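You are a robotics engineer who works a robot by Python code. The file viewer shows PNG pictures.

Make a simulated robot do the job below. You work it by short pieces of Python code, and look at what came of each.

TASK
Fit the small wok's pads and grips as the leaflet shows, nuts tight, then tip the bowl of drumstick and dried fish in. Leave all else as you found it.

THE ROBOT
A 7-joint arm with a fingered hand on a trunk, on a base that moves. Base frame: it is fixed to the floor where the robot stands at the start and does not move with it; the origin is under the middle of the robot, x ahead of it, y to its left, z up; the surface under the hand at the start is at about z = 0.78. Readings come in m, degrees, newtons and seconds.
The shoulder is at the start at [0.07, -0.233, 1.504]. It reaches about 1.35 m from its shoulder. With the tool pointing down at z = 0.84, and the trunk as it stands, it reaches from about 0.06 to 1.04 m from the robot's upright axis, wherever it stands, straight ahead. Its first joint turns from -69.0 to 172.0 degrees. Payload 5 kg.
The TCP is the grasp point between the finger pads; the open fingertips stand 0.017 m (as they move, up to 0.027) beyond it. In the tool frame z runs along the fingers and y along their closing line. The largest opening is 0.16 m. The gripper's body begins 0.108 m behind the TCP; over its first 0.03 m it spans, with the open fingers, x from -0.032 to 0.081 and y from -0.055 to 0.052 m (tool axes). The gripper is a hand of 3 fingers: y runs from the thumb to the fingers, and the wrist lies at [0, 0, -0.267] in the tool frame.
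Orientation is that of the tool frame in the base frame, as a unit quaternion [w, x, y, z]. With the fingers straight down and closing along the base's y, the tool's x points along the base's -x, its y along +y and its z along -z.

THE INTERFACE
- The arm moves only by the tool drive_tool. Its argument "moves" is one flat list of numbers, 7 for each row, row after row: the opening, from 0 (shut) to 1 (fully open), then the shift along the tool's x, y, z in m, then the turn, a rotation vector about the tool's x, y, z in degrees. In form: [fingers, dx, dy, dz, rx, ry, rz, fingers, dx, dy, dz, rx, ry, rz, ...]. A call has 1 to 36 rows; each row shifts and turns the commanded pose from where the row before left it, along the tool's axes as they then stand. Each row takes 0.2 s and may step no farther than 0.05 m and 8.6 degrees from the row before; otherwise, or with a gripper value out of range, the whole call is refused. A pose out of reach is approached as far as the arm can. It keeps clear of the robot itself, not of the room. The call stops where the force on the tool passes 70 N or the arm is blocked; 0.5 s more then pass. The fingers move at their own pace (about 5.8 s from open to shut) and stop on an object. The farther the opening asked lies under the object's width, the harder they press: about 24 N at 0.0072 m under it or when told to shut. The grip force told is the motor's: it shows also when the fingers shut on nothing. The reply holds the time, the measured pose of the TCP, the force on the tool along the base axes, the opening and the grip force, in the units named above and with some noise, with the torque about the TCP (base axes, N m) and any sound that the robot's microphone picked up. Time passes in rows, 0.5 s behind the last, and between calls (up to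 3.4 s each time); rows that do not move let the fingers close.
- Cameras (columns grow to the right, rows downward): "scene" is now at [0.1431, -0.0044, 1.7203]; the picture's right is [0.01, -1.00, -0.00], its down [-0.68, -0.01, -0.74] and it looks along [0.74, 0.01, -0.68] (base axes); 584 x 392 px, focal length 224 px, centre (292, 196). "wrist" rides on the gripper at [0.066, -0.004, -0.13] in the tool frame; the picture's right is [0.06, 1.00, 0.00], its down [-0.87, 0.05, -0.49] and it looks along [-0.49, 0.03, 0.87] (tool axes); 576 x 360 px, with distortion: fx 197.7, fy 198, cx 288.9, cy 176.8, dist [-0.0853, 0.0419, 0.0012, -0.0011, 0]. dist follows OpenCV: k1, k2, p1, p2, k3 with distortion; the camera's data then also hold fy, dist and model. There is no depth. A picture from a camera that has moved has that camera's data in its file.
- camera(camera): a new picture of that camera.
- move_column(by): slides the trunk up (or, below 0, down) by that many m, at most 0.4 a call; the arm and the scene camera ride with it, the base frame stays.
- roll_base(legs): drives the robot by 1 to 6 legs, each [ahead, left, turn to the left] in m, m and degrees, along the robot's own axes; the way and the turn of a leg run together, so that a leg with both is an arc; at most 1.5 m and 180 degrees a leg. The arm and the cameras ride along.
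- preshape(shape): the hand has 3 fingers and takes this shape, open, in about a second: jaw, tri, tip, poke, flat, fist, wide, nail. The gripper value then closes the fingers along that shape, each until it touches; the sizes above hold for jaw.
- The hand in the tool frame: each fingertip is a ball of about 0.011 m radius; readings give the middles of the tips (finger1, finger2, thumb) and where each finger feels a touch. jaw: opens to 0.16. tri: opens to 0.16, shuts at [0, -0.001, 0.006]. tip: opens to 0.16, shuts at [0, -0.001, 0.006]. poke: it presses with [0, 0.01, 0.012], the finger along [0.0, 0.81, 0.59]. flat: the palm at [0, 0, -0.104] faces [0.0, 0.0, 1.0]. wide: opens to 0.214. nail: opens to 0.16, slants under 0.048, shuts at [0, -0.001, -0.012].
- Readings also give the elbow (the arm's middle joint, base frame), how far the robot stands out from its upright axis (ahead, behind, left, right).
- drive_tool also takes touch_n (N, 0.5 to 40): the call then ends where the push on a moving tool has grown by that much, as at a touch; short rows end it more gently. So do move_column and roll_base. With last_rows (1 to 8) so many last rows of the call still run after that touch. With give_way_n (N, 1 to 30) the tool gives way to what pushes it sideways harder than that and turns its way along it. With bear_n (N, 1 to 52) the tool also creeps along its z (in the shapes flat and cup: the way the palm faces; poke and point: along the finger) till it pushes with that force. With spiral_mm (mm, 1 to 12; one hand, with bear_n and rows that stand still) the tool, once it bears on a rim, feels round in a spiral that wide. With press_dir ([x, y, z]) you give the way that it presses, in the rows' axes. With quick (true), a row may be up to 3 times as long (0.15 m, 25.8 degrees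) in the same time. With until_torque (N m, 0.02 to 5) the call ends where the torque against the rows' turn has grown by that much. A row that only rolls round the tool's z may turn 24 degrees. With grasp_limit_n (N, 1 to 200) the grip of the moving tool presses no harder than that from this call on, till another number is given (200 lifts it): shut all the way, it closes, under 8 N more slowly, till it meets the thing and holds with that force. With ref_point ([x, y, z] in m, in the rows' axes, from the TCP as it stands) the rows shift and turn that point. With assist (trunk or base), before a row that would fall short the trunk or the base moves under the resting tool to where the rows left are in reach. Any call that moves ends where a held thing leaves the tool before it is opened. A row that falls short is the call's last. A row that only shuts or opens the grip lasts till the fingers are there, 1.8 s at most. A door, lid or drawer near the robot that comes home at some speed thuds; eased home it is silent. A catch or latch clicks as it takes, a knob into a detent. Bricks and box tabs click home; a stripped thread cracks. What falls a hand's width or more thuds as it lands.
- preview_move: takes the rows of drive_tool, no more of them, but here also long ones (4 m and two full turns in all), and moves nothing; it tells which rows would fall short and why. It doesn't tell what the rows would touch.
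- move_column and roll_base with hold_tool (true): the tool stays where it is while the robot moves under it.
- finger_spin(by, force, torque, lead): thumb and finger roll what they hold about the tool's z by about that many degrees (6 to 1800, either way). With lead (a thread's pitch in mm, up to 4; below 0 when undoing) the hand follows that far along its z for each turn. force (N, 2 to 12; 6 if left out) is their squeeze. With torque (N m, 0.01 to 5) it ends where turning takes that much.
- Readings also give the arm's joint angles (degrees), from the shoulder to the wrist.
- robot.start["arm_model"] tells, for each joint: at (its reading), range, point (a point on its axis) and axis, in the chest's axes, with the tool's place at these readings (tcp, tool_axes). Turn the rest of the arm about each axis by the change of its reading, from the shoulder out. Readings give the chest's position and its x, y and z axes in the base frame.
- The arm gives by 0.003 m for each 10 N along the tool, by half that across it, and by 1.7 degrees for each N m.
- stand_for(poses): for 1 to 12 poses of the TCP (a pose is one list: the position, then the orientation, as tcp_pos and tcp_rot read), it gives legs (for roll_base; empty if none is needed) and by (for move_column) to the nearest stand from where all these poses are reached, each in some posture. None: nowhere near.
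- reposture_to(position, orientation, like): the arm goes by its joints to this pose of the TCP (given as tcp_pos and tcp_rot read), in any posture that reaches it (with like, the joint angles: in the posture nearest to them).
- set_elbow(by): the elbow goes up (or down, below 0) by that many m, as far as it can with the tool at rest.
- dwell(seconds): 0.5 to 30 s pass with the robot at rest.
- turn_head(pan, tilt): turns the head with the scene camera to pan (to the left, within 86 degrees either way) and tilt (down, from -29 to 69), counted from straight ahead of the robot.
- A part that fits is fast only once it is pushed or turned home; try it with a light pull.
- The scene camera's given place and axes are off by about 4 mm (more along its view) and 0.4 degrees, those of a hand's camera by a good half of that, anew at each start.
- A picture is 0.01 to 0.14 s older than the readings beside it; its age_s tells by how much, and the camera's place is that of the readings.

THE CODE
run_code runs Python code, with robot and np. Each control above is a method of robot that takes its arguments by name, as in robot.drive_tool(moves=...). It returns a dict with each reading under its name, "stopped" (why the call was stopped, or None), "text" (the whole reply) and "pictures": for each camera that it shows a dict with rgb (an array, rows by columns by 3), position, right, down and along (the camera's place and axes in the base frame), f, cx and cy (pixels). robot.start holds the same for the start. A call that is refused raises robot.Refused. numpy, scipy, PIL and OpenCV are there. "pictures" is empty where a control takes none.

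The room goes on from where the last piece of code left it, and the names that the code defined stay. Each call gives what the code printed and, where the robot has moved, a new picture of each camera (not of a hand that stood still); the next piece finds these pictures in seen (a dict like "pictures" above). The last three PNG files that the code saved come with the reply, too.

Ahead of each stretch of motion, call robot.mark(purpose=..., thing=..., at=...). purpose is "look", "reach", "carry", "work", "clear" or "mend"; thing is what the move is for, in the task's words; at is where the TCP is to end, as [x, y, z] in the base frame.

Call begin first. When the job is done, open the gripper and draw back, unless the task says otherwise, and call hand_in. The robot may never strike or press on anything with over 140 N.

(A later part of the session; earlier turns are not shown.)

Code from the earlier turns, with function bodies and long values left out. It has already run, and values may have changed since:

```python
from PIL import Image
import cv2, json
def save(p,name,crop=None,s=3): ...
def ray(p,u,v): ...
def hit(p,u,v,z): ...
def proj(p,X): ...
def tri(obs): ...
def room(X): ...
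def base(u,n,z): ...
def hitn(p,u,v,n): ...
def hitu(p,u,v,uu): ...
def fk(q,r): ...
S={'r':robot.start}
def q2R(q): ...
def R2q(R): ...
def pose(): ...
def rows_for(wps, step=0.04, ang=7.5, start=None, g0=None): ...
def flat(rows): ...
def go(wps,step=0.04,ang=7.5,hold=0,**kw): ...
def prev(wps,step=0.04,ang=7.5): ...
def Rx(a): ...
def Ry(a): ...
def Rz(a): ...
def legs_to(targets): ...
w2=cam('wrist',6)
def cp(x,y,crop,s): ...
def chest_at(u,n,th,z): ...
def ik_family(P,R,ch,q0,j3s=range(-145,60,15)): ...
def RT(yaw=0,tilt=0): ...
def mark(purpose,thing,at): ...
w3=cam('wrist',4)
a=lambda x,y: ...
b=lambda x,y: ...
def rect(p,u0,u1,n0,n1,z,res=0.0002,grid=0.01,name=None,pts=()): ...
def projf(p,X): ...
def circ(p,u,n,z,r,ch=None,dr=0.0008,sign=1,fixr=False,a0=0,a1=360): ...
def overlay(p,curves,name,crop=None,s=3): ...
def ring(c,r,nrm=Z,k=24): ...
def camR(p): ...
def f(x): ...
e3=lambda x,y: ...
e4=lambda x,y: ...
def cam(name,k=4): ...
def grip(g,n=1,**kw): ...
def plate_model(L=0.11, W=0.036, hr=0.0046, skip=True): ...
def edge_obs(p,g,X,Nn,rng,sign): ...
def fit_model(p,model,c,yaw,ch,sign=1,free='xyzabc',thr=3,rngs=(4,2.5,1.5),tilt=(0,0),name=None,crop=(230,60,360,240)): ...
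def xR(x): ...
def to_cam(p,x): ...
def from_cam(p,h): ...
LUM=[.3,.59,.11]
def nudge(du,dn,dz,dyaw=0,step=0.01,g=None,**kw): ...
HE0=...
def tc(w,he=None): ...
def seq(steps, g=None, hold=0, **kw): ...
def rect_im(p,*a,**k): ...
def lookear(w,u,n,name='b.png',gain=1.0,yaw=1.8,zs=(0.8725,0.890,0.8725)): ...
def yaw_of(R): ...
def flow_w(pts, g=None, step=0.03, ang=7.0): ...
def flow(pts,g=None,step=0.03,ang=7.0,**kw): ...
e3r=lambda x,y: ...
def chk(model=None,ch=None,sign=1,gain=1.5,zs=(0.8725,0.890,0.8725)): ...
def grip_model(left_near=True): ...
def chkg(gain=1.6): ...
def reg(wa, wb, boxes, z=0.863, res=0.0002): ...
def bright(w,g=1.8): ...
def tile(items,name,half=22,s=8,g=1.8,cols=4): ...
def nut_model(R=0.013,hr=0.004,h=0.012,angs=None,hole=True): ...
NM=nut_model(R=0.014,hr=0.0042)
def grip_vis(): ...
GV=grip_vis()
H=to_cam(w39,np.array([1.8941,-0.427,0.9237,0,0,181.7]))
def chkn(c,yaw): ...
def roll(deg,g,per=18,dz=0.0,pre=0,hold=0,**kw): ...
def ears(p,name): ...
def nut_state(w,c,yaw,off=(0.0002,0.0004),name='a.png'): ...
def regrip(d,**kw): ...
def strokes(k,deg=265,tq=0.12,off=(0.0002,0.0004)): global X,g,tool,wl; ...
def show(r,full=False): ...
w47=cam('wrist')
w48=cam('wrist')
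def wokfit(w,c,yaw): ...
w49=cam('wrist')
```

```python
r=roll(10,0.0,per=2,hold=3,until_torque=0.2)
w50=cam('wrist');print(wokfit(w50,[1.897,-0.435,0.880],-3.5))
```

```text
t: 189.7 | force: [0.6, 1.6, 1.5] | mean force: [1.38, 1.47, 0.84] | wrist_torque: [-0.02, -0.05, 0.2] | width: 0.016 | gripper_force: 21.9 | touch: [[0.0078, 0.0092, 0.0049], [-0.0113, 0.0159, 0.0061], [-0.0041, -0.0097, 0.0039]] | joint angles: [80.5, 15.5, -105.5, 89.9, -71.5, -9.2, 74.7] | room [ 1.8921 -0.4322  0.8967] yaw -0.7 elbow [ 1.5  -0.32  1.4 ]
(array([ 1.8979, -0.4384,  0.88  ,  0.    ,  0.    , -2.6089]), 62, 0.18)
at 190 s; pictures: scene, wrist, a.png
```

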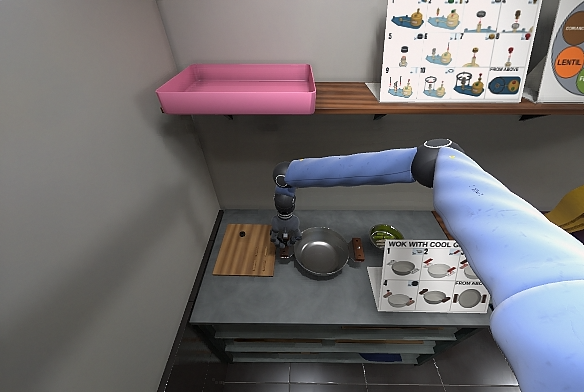

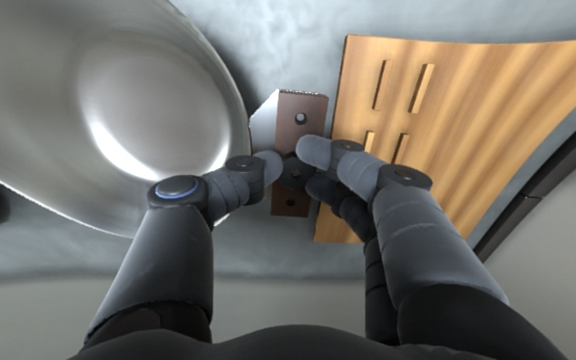

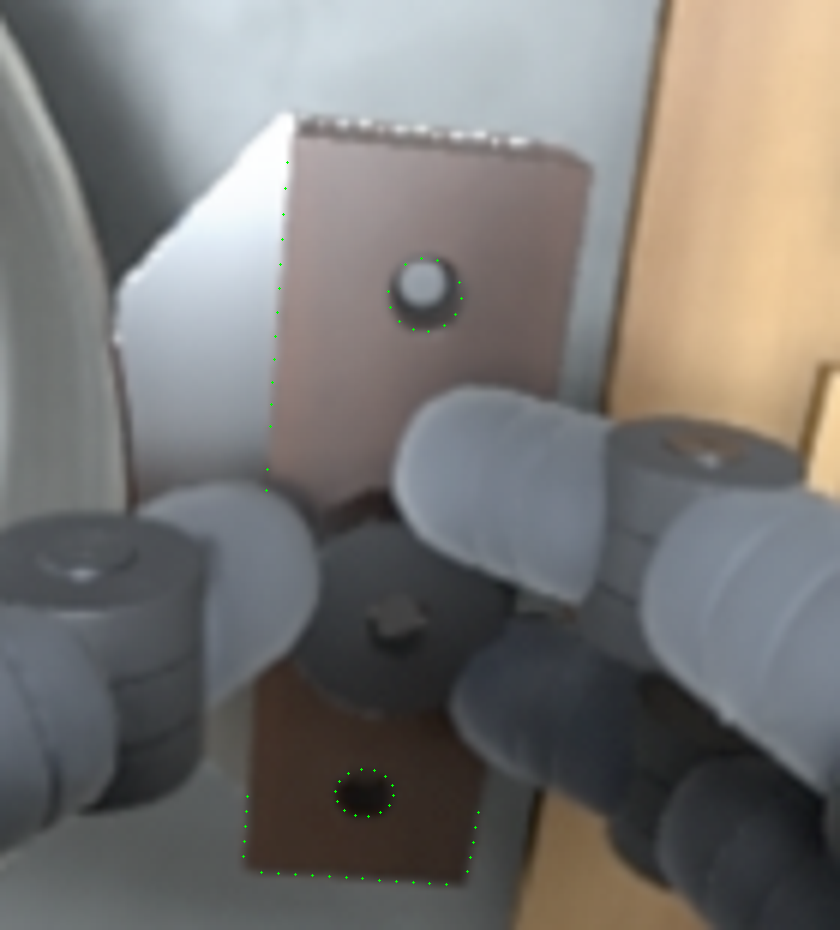

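```python
print(r['text'])
P,R=pose();mark("clear","nut",P+[0,0,0.032])
r=go([(None,None,0.21),(P+[0,0,0.032],None,0.21,0.012)])
w51=cam('wrist');print(wokfit(w51,[1.897,-0.437,0.880],-2.6))
save(bright(w51,1.5),'b.png',crop=(230,60,360,220),s=7)
W=flow_w([(2.0,-0.49,0.92,0),(2.1,-0.543,0.88,0),(2.1145,-0.5505,0.835,0)],0.21,0.04)
pr=prev(W+[(base(2.1145,-0.5505,0.809),None,None)],ang=8.5)
```

```text
t: 189.7
tcp_pos: [1.9236, 0.2578, 0.8967]
tcp_rot: [0.002, 0.575, 0.818, 0.004]
force: [0.6, 1.6, 1.5]
mean force: [1.38, 1.47, 0.84]
wrist_torque: [-0.02, -0.05, 0.2]
width: 0.016
gripper_force: 21.9
shape: tip
fingertips: [[0.0152, 0.0134, 0.0056], [-0.015, 0.0227, 0.0058], [-0.0006, -0.0188, 0.0038]]
touch: [[0.0078, 0.0092, 0.0049], [-0.0113, 0.0159, 0.0061], [-0.0041, -0.0097, 0.0039]]
joint angles: [80.5, 15.5, -105.5, 89.9, -71.5, -9.2, 74.7]
elbow: [1.5177, 0.231, 1.3963]
joints allow a turn about the tool's z of: [100.0, -260.0]
trunk travel left (down, up): [-0.888, 0.052]
robot x, y, heading: [1.6293, 0.9255, -69.8]
stands out: [0.811, 0.28, 0.28, 0.439]
chest position: [1.6315, 0.9195, 1.4969]
chest axes: [[0.3496, -0.9369, -0.005], [0.9369, 0.3496, 0.0022], [-0.0003, -0.0055, 1.0]]
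head pan, tilt: [0.8, 42.2]
t: 191.8 | force: [0.1, 0.4, 0.3] | wrist_torque: [-0.01, 0.01, 0.0] | width: 0.0343 | gripper_force: 0.2 | joint angles: [83.7, 15.7, -106.4, 91.8, -71.8, -6.8, 77.1] | room [ 1.892  -0.4331  0.93  ] yaw -1.1 elbow [ 1.5  -0.32  1.43]
(array([ 1.8975, -0.4384,  0.88  ,  0.    ,  0.    , -2.6679]), 62, 0.11)
10 rows
every row is in reach
fingertips at the last pose, as now bent (base frame): [[2.194, 0.249, 0.802], [2.204, 0.221, 0.802], [2.146, 0.215, 0.803]]
at 192 s; pictures: scene, wrist, a.png, b.png
```

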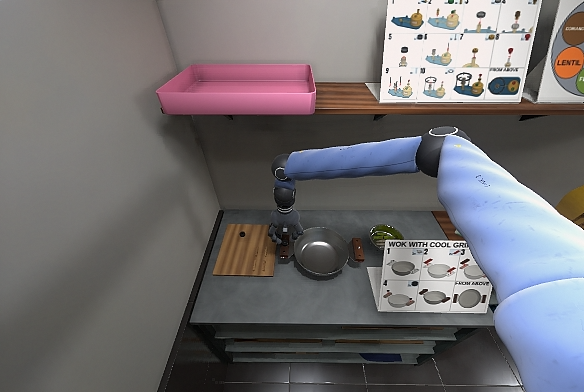

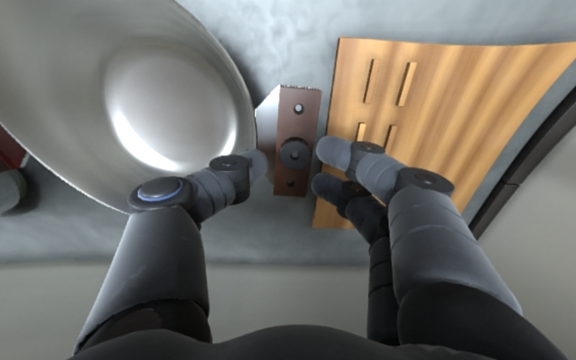

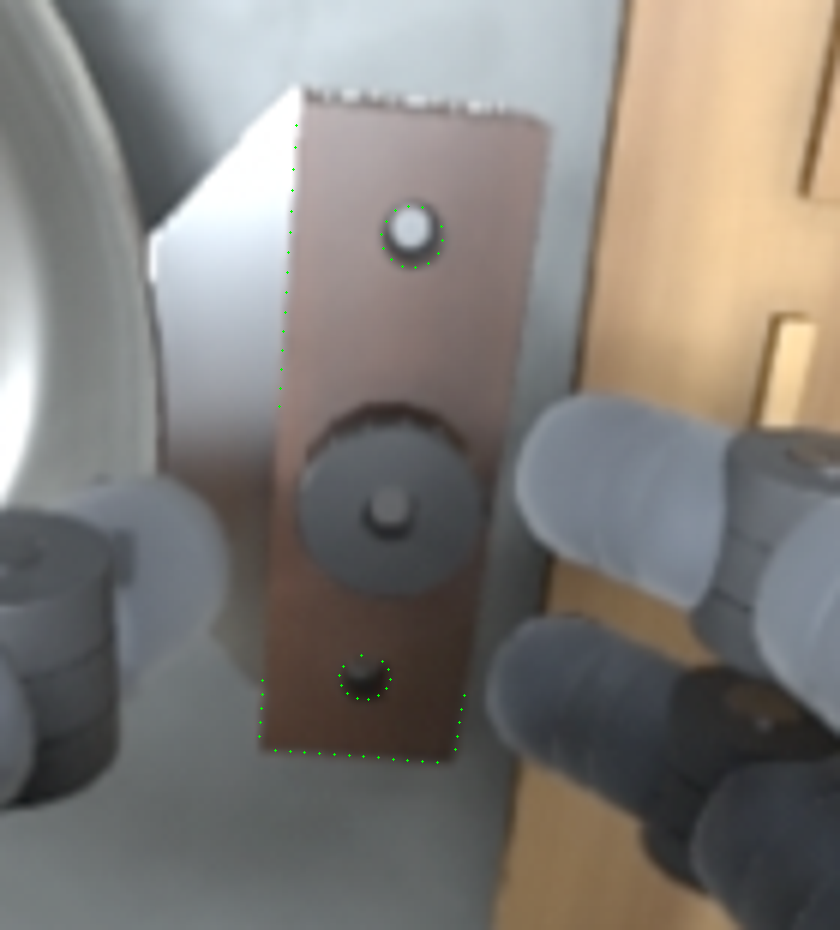

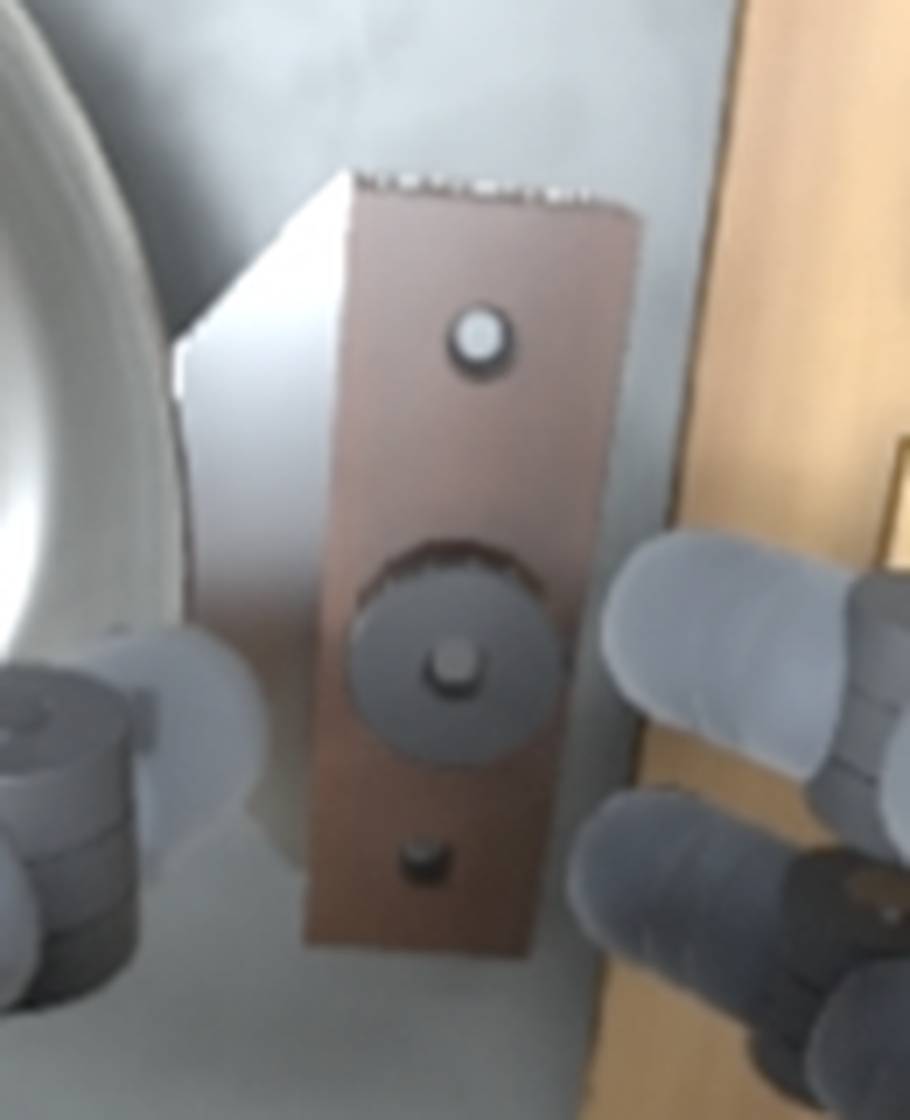

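```python
cc,rr,_=circ(w51,1.8975,-0.438,0.894,0.0138,sign=0);o=room(w51['position'])
for off in (0,0.0008):
    t=(-0.4384+off-o[1])/(cc[1]-o[1]);print(off,(o+t*(cc-o))-[1.8975,-0.4384,0.88],rr*t)
mark("reach","nut",base(2.1145,-0.5505,0.8105))
r=go(W,ang=8.5)
w52=cam('wrist')
xn=fit_model(bright(tc(w52)),NM,[2.12,-0.55,0.809],0,LUM,sign=-1,free='xy',thr=2,name='a.png',crop=(240,115,340,205));print(xn)
print(fit_model(bright(tc(w52)),NM,xn[0][:3],0,LUM,sign=-1,free='xyz',thr=2))
```

```text
0 [-0.      0.      0.0138] 0.013721115169683166
0.0008 [-0.0001  0.0008  0.0157] 0.013565806456859175
t: 194.8 | force: [-0.3, 0.0, -0.3] | wrist_torque: [0.04, 0.01, -0.01] | width: 0.0343 | gripper_force: 0.1 | joint angles: [75.6, -16.5, -111.8, 37.5, -68.3, 4.7, 57.7] | room [ 2.1139 -0.5488  0.8334] yaw -0.1 elbow [ 1.81 -0.28  1.36]
(array([ 2.121 , -0.5493,  0.809 ,  0.    ,  0.    ,  0.    ]), 53, 0.13)
(array([ 2.121 , -0.5493,  0.8089,  0.    ,  0.    ,  0.    ]), 53, 0.13)
at 195 s; pictures: scene, wrist, a.png
```

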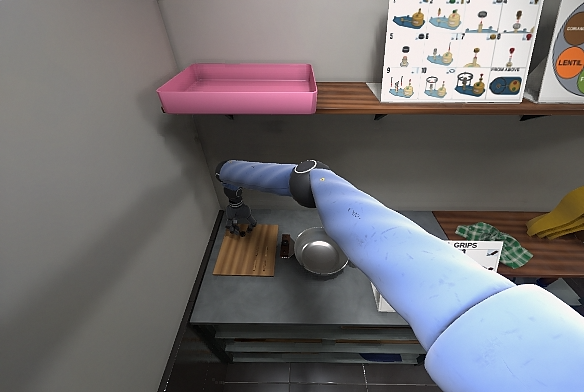

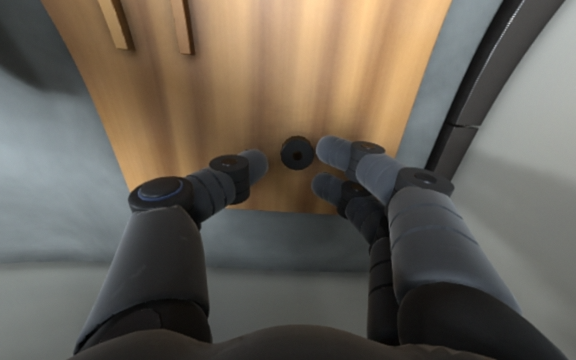

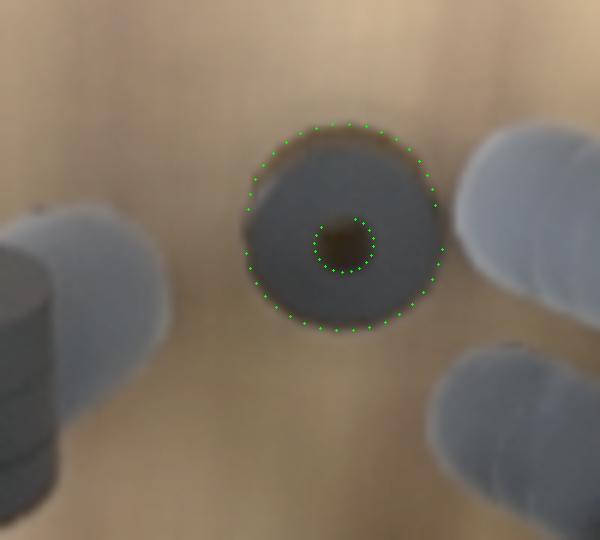

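```python
r=seq([(0.0025,-0.0008,-0.019,0,0.005),(0,0,-0.0036,0,0.0012)],touch_n=3)
r=grip(0.0,2,grasp_limit_n=8)
w53=cam('wrist')
x53=fit_model(bright(w53),NM,[2.12,-0.55,0.8092],0,LUM,sign=-1,free='xy',thr=2,name='a.png',crop=(240,115,340,215));print(x53)
H2=to_cam(w53,x53[0]);print(HE0[0]+HE0[1]@H2[0])
print('leaflet corner',[ (room(X),e) for X,e in [tri([(w2,430-215/5-0.5,232-32/5-0.5),(w3,126.5,194.5)])]])
save(w3,'b.png',crop=(90,160,160,220),s=10)
```

```text
t: 197.0 | force: [0.1, 0.4, 2.0] | wrist_torque: [-0.01, -0.03, -0.01] | width: 0.0343 | gripper_force: 0.0 | touch: [-, [-0.0156, 0.0254, 0.019], -] | joint angles: [73.4, -19.0, -113.4, 31.4, -67.2, 6.1, 55.0] | stopped in row 7: the force on the tool changed by as much as was asked; the commanded pose now lies on the row's line, as far along as the tool got | room [ 2.1161 -0.5518  0.811 ] yaw -0.1 elbow [ 1.83 -0.27  1.33]
t: 198.9 | force: [0.4, 0.8, 0.8] | mean force: [0.05, -0.02, 0.77] | wrist_torque: [0.06, -0.02, 0.02] | width: 0.0165 | gripper_force: 6.6 | touch: [[0.0096, 0.0158, 0.006], [-0.0079, 0.0112, 0.0063], [-0.0004, -0.0105, 0.0043]] | joint angles: [73.4, -19.1, -113.5, 31.3, -67.3, 6.1, 55.0] | room [ 2.1159 -0.552   0.8112] yaw -0.1 elbow [ 1.83 -0.27  1.33]
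[[0.0156, 0.0223, 0.0053], [-0.0153, 0.0172, 0.0064], [-0.0001, -0.0199, 0.0045]]
(array([ 2.1204, -0.55  ,  0.8092,  0.    ,  0.    ,  0.    ]), 49, 0.2)
[0.0021 0.0049 0.0021]
leaflet corner [(array([ 1.5243, -0.3418,  1.0454]), [0.0018, 0.0018])]
at 199 s; pictures: scene, wrist, a.png, b.png
```

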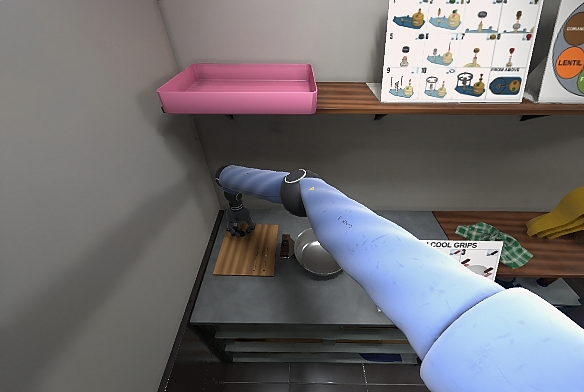

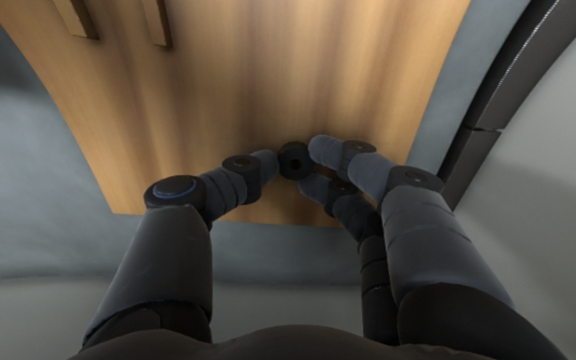

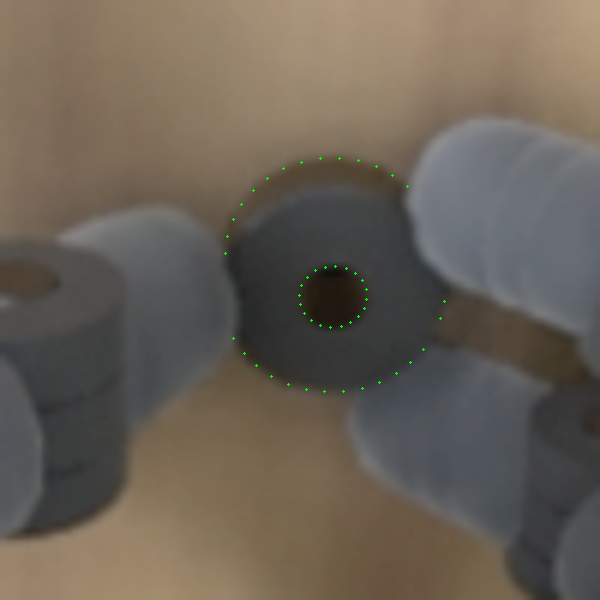

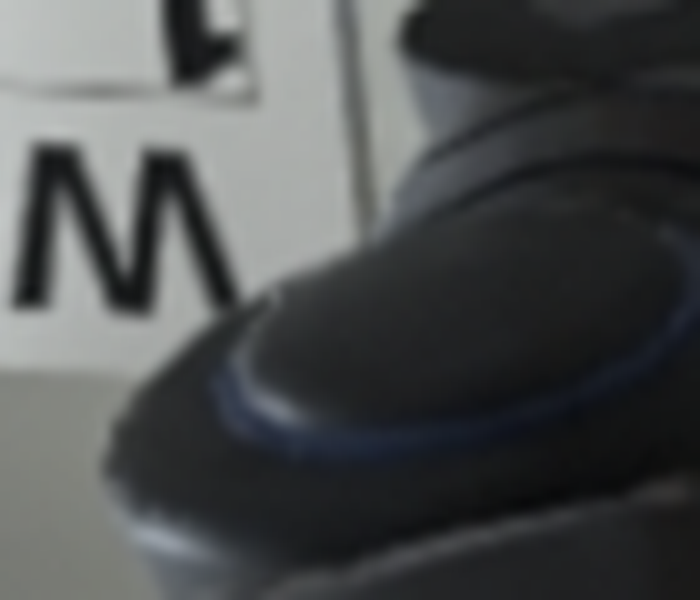

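```python
H1=H;H=H2
mark("carry","nut",base(1.575,-0.423,0.907))
P,R=pose();c=room(P)
r=go([(P+[0,0,0.016],None,None,0.008)])
assert len(r.get('touch',[]))==3
r=flow([(c[0]-0.025,c[1]+0.004,0.885,15),(1.95,-0.52,0.94,62),(1.72,-0.46,0.945,135),(1.5755,-0.423,0.93,177.3)],ang=8,step=0.035)
print(r['fingertips'])
w54=cam('wrist');x=from_cam(w54,H);print(x)
print('nut seen',circ(w54,*x[:3],0.0135,sign=0),circ(w54,*x[:3],0.004,sign=0))
f=fit_model(bright(w54,1.4),GV,[1.571,-0.4246,0.880],177.3,LUM,sign=0,free='xyc',thr=1.5,rngs=(5,3,1.5))
f=fit_model(bright(w54,1.4),GV,f[0][:3],f[0][5],LUM,sign=0,free='xyzc',thr=1.5,rngs=(2,1.2),name='a.png',crop=(240,60,355,215));print(f)
lookear(w54,*f[0][:2],gain=1.5,yaw=f[0][5]-180,zs=(0.873,0.891,0.873))
```

```text
t: 199.8 | force: [-0.7, -0.5, 0.8] | wrist_torque: [-0.01, 0.03, -0.02] | width: 0.0177 | gripper_force: 7.8 | touch: [[0.0103, 0.0144, 0.0059], [-0.0081, 0.0108, 0.0061], [0.0003, -0.0103, 0.0056]] | joint angles: [74.3, -18.2, -112.7, 33.6, -67.8, 5.5, 56.0] | room [ 2.1166 -0.5512  0.8262] yaw -0.1 elbow [ 1.83 -0.27  1.35]
t: 205.7 | force: [-0.6, 0.2, -0.2] | wrist_torque: [0.04, 0.02, 0.04] | width: 0.0188 | gripper_force: 7.8 | touch: [[0.0094, 0.014, 0.0053], [-0.0084, 0.0109, 0.0054], [0.0, -0.0109, 0.0051]] | joint angles: [94.7, 40.5, -124.5, 102.3, -58.7, -2.9, -117.6] | room [ 1.5746 -0.4255  0.9311] yaw 177.3 elbow [ 1.28 -0.22  1.52]
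[[0.0147, 0.021, 0.0057], [-0.0155, 0.0158, 0.0058], [0.0, -0.0205, 0.004]]
[  1.5703  -0.4268   0.9276   0.2339   0.1941 177.501 ]
nut seen (array([ 1.5709, -0.4268,  0.9276]), np.float64(0.014469652604166192), np.float64(4.583036147763104)) (array([ 1.5706, -0.4267,  0.9276]), np.float64(0.0044115071756508), np.float64(6.880908664341528))
(array([  1.5722,  -0.4251,   0.8784,   0.    ,   0.    , 176.8984]), 49, 0.11)
at 206 s; pictures: scene, wrist, a.png, b.png
```

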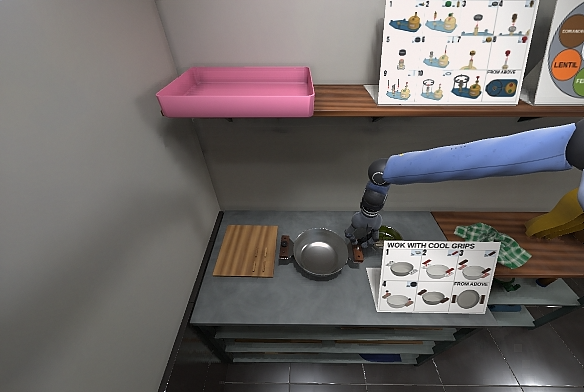

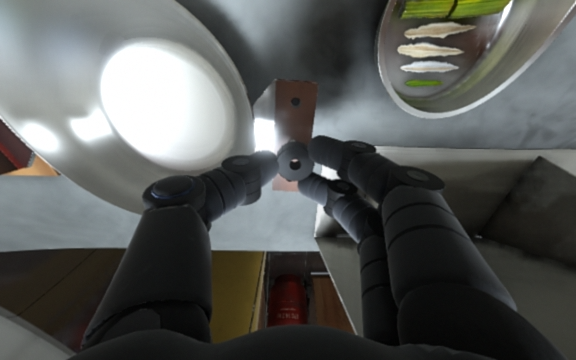

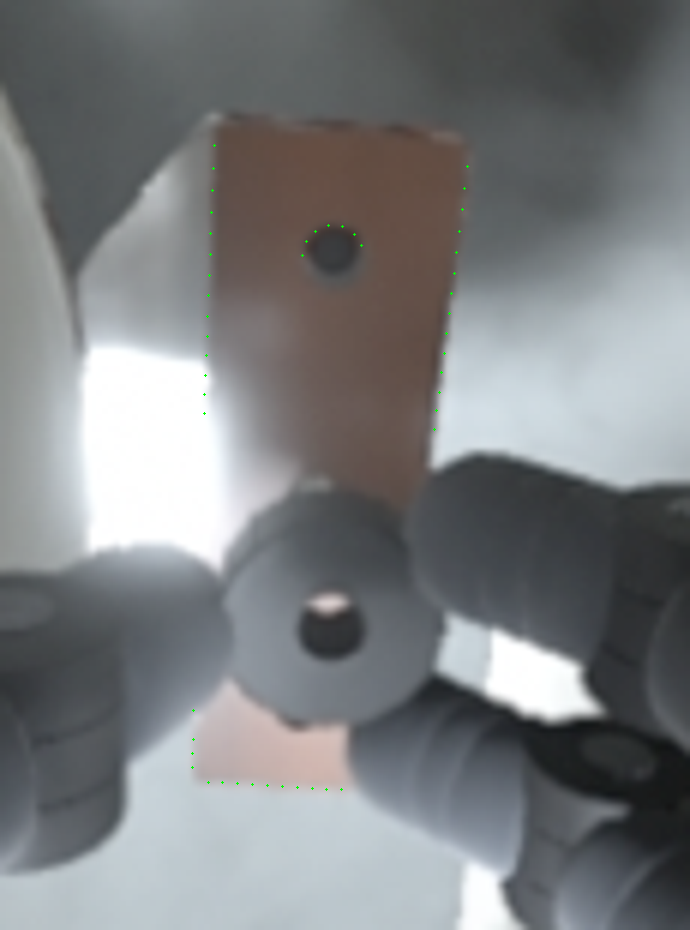

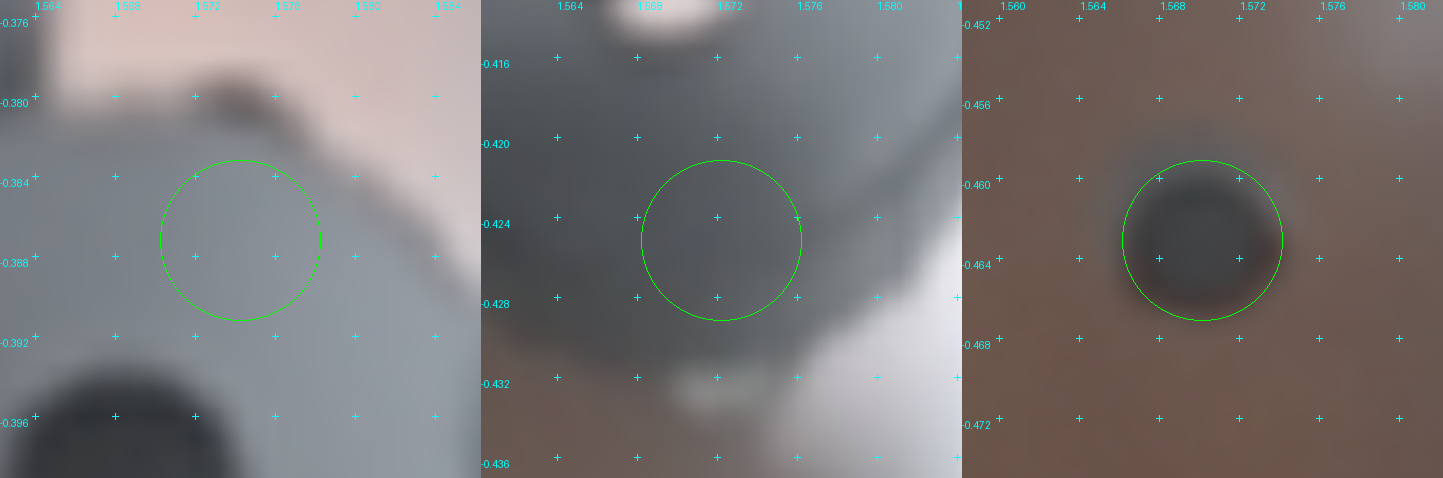

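```python
H=to_cam(w54,np.array([1.5706,-0.4268,0.9276,0,0,177.5]))
REF=[0.0018,0.0026,0.008]
P,R=pose();R1=RT(226)
P1=P+R@REF+base(0.0014,0.0015,-0.020)-R1@REF
r=go([(P1,R1,None,0.004)])
FM=np.zeros((360,576),np.uint8)
cv2.fillPoly(FM,[np.array([(215,150),(262,147),(278,150),(282,142),(306,141),(312,132),(380,135),(420,260),(345,230),(300,196),(296,185),(278,183),(262,200),(200,240)])],1)
def grip_auto(w,c,yaw,name='a.png',free='xyc'):
    pts,nr=plate_model(hr=0.0045,skip=False);x=np.array([*c,0,0,yaw])
    uv=projf(w,base(*c)+pts@xR(x).T).round().astype(int);m=FM[uv[:,1],uv[:,0]]==0
    return fit_model(bright(w,1.4),(pts[m],nr[m]),c,yaw,LUM,sign=0,free=free,thr=1.5,rngs=(2.5,1.5,1.2),name=name,crop=(220,80,370,215))
w55=cam('wrist');x=from_cam(w55,H);print(x)
print('nut seen',circ(w55,*x[:3],0.0135,sign=0),circ(w55,*x[:3],0.004,sign=0))
f=grip_auto(w55,[1.573,-0.4255,0.879],176.9);print(f);print(grip_auto(w55,f[0][:3],f[0][5],free='xyzc'))
rect(bright(w55,1.4),1.535,1.61,-0.49,-0.36,0.879,res=0.00012,name='b.png',pts=[(*x[:2],0.004)])
```

```text
t: 207.5 | force: [0.9, 0.3, 0.0] | wrist_torque: [0.0, 0.0, 0.02] | width: 0.0188 | gripper_force: 8.1 | touch: [[0.0101, 0.0143, 0.0049], [-0.0083, 0.0107, 0.0061], [0.0008, -0.0108, 0.0048]] | joint angles: [94.5, 39.7, -127.2, 101.7, -55.5, -3.5, -166.5] | room [ 1.5731 -0.4223  0.9122] yaw -133.7 elbow [ 1.28 -0.23  1.52]
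[   1.5726   -0.4267    0.9087   -0.1775   -0.4399 -133.5363]
nut seen (array([ 1.5728, -0.4267,  0.9087]), np.float64(0.014132401637773743), np.float64(4.7415402082290905)) (array([ 1.572 , -0.4259,  0.9087]), np.float64(0.0037168924563321932), np.float64(4.311393316419352))
(array([  1.5718,  -0.4257,   0.879 ,   0.    ,   0.    , 177.346 ]), 49, 0.13)
(array([  1.5724,  -0.4255,   0.8813,   0.    ,   0.    , 177.4322]), 49, 0.11)
at 207 s; pictures: scene, wrist, a.png, b.png
```

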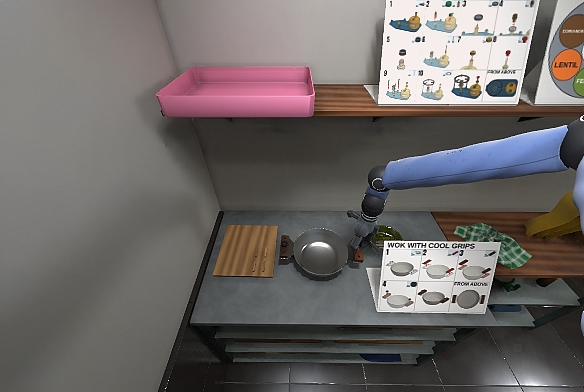

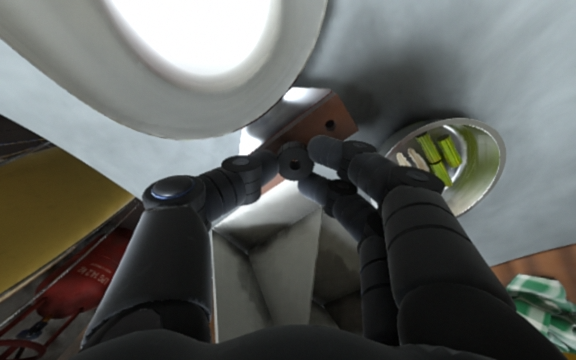

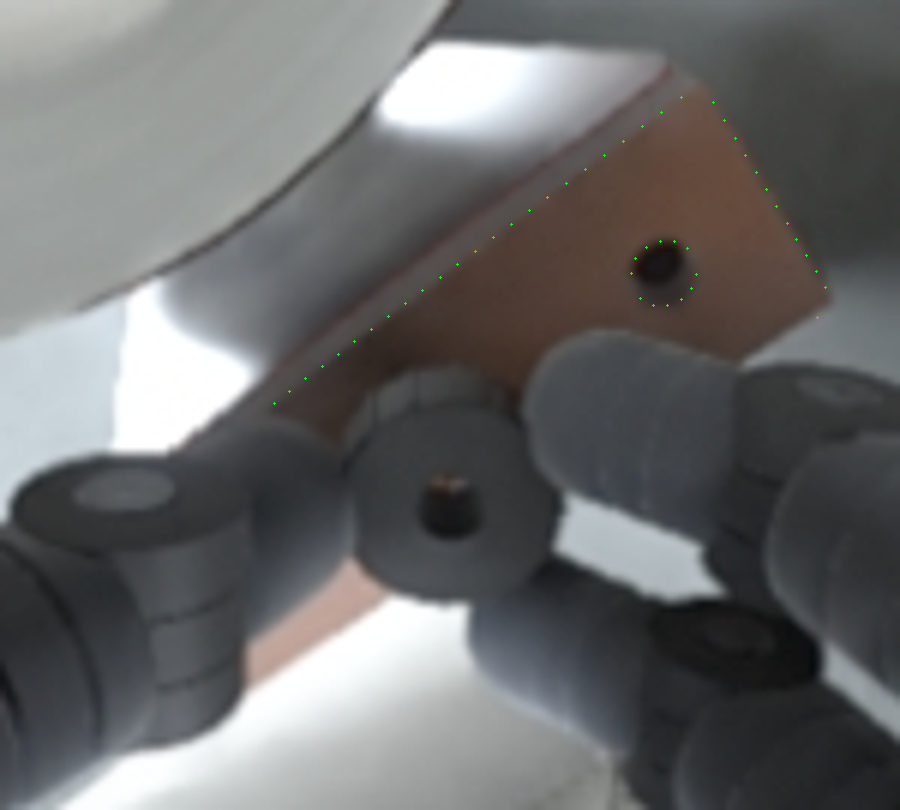

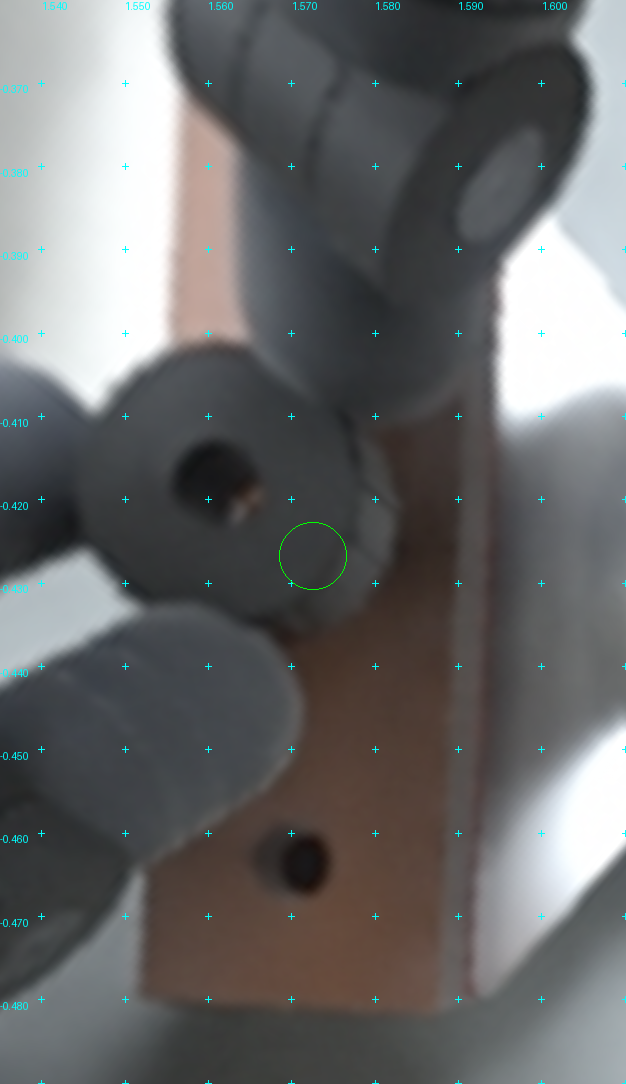

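```python
r=seq([(-0.0008,0.0006,-0.001,0,0.002),(0,0,-0.009,0,0.001)],touch_n=3,hold=0)
w56=cam('wrist');x=from_cam(w56,H);print(x)
print('nut seen',circ(w56,*x[:3],0.0135,sign=0),circ(w56,*x[:3],0.004,sign=0))
f=grip_auto(w56,[1.572,-0.4255,0.880],177.3);print(f);print(grip_auto(w56,f[0][:3],f[0][5],free='xyzc'))
```

```text
t: 209.5 | force: [-1.5, 0.2, 2.1] | wrist_torque: [0.03, 0.02, 0.01] | width: 0.019 | gripper_force: 8.5 | touch: [[0.0097, 0.0139, 0.0047], [-0.0086, 0.0111, 0.0052], [0.0001, -0.0108, 0.0042]] | joint angles: [94.0, 39.7, -127.2, 101.5, -55.3, -3.7, -166.5] | stopped in row 8: the force on the tool changed by as much as was asked; the commanded pose now lies on the row's line, as far along as the tool got | room [ 1.5726 -0.4222  0.9065] yaw -133.7 elbow [ 1.28 -0.22  1.52]
[   1.5726   -0.4263    0.904    -0.1878   -0.4085 -133.7401]
nut seen (array([ 1.5728, -0.4262,  0.904 ]), np.float64(0.01433873572254279), np.float64(4.673919211461841)) (array([ 1.5724, -0.4259,  0.904 ]), np.float64(0.004133270833145484), np.float64(3.6868913895562154))
(array([  1.5727,  -0.4261,   0.88  ,   0.    ,   0.    , 177.142 ]), 52, 0.11)
(array([  1.5725,  -0.4262,   0.8794,   0.    ,   0.    , 177.1856]), 53, 0.1)
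at 210 s; pictures: scene, wrist, a.png
```

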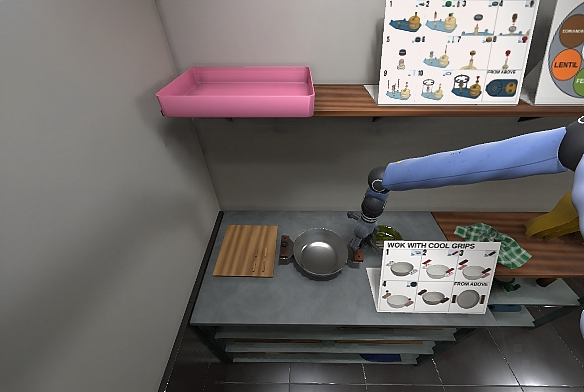

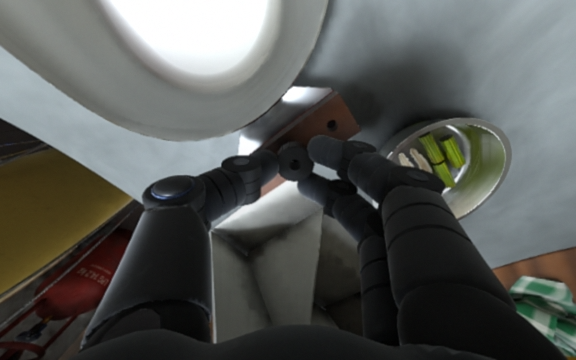

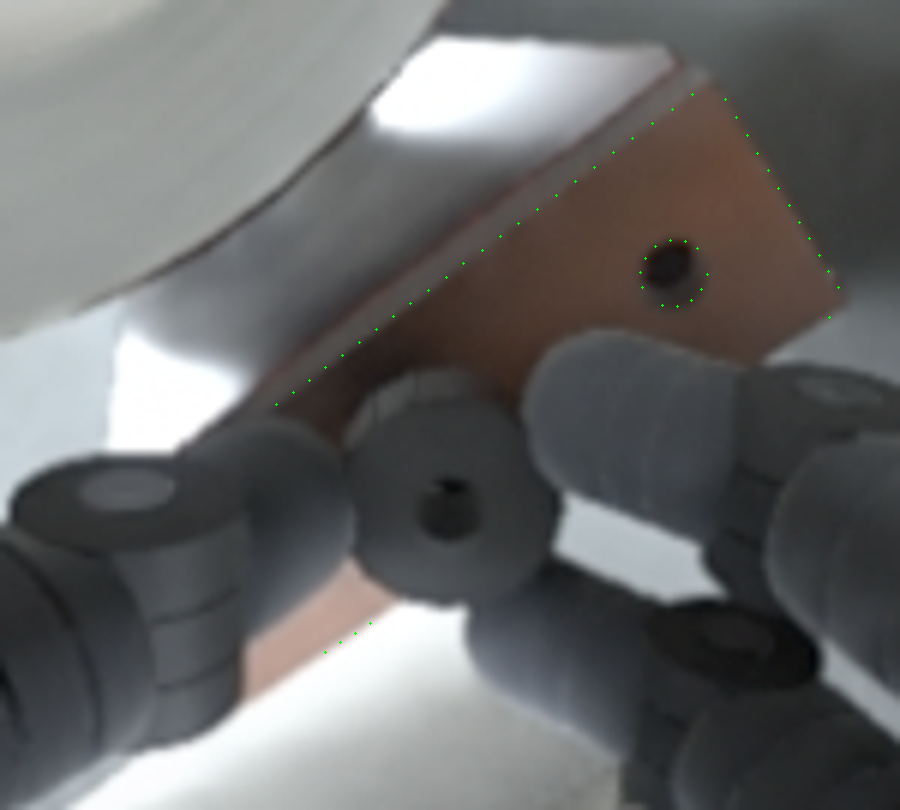

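```python
mark("work","nut",base(1.574,-0.424,0.897))
r=roll(158,0.0,per=10,bear_n=2,until_torque=0.2)
w57=cam('wrist');x=from_cam(w57,H);print(x)
f=grip_auto(w57,[1.574,-0.4235,0.880],177.3);print(f);print(grip_auto(w57,f[0][:3],f[0][5],free='xyzc'))
```

```text
t: 213.2 | force: [4.1, -1.3, 1.7] | wrist_torque: [-0.01, 0.0, 0.03] | width: 0.0172 | gripper_force: 7.8 | touch: [[0.0096, 0.0139, 0.0053], [-0.0085, 0.0115, 0.0057], [-0.0002, -0.0107, 0.0049]] | joint angles: [78.6, 44.5, -103.2, 98.6, -70.0, -11.4, -14.6] | room [ 1.5737 -0.4275  0.9021] yaw 67.7 elbow [ 1.25 -0.19  1.41]
[ 1.5738 -0.4225  0.8981 -0.0083 -0.0283 67.8783]
(array([  1.5736,  -0.4218,   0.88  ,   0.    ,   0.    , 177.4646]), 33, 0.12)
(array([  1.5677,  -0.4267,   0.8981,   0.    ,   0.    , 177.0696]), 35, 0.3)
at 213 s; pictures: scene, wrist, a.png
```

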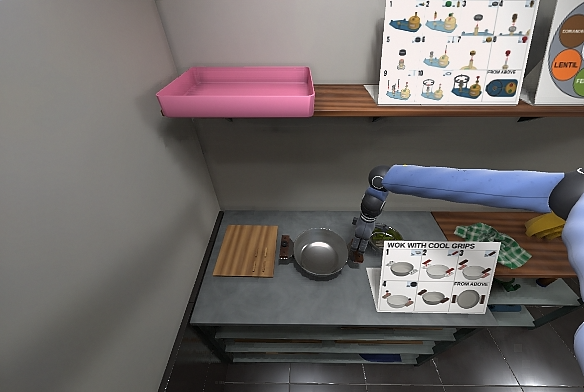

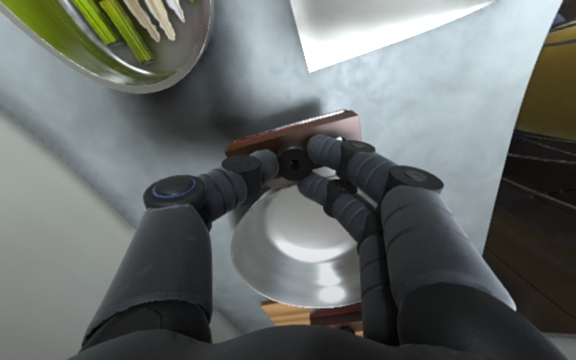

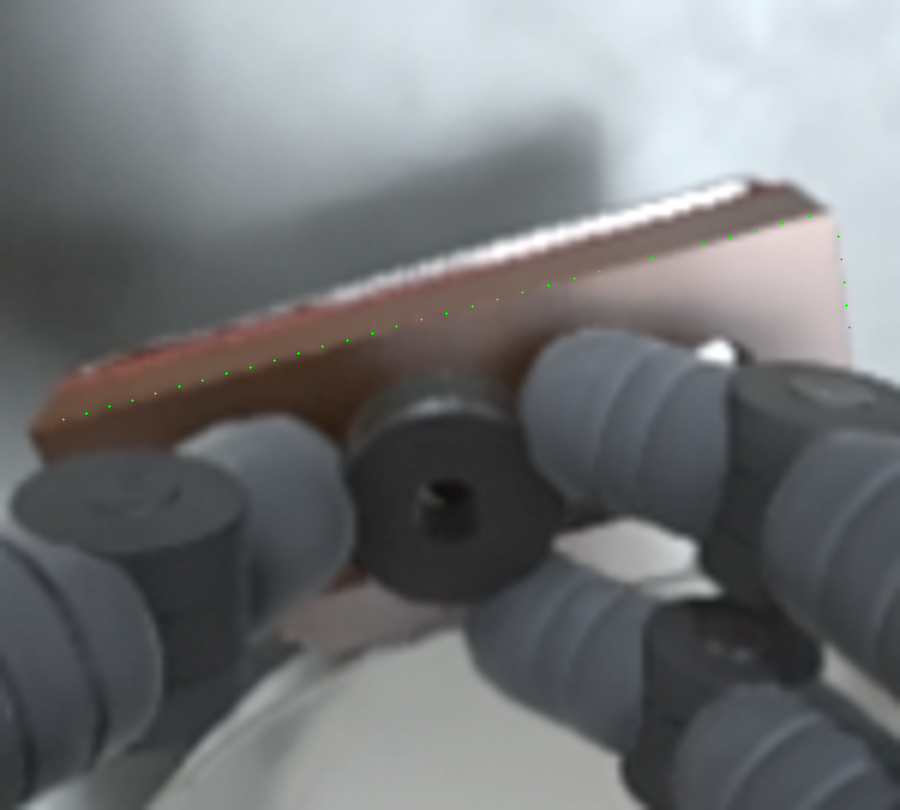

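```python
r=roll(-158,0.16,per=23,dz=-0.0008,pre=1)
def nut_state2(w,c,yaw,h):
    f=grip_auto(w,[c[0],c[1],0.88],yaw);f=grip_auto(w,f[0][:3],f[0][5],free='xyzc');g=f[0]
    x=from_cam(w,H);cc,rr,_=circ(bright(w,1.4),*x[:3],0.014,sign=0)
    o=room(w['position']);t=(g[2]+h-o[2])/(cc[2]-o[2]);X=o+t*(cc-o)
    tool=HE0[0]+HE0[1]@camR(w).T@(base(*X)-w['position'])
    print('grip',f,'\nnut-grip',X-g[:3],'r',round(rr*t,4),'in tool',tool)
    return g,X,tool
w58=cam('wrist');hn=0.0195;g,X,tool=nut_state2(w58,[1.572,-0.425],177.3,hn)
```

```text
t: 215.9 | force: [-0.7, -0.3, 0.6] | wrist_torque: [-0.01, -0.03, -0.01] | width: 0.0254 | gripper_force: 0.1 | joint angles: [89.9, 40.8, -122.4, 100.2, -58.0, -5.8, -168.3] | room [ 1.5737 -0.4205  0.9012] yaw -133.8 elbow [ 1.28 -0.22  1.49]
grip (array([  1.5716,  -0.4251,   0.8799,   0.    ,   0.    , 176.9068]), 52, 0.11) 
nut-grip [-0.0009  0.0008  0.0195] r 0.014 in tool [0.0002 0.0057 0.0013]
at 216 s; pictures: scene, wrist, a.png
```

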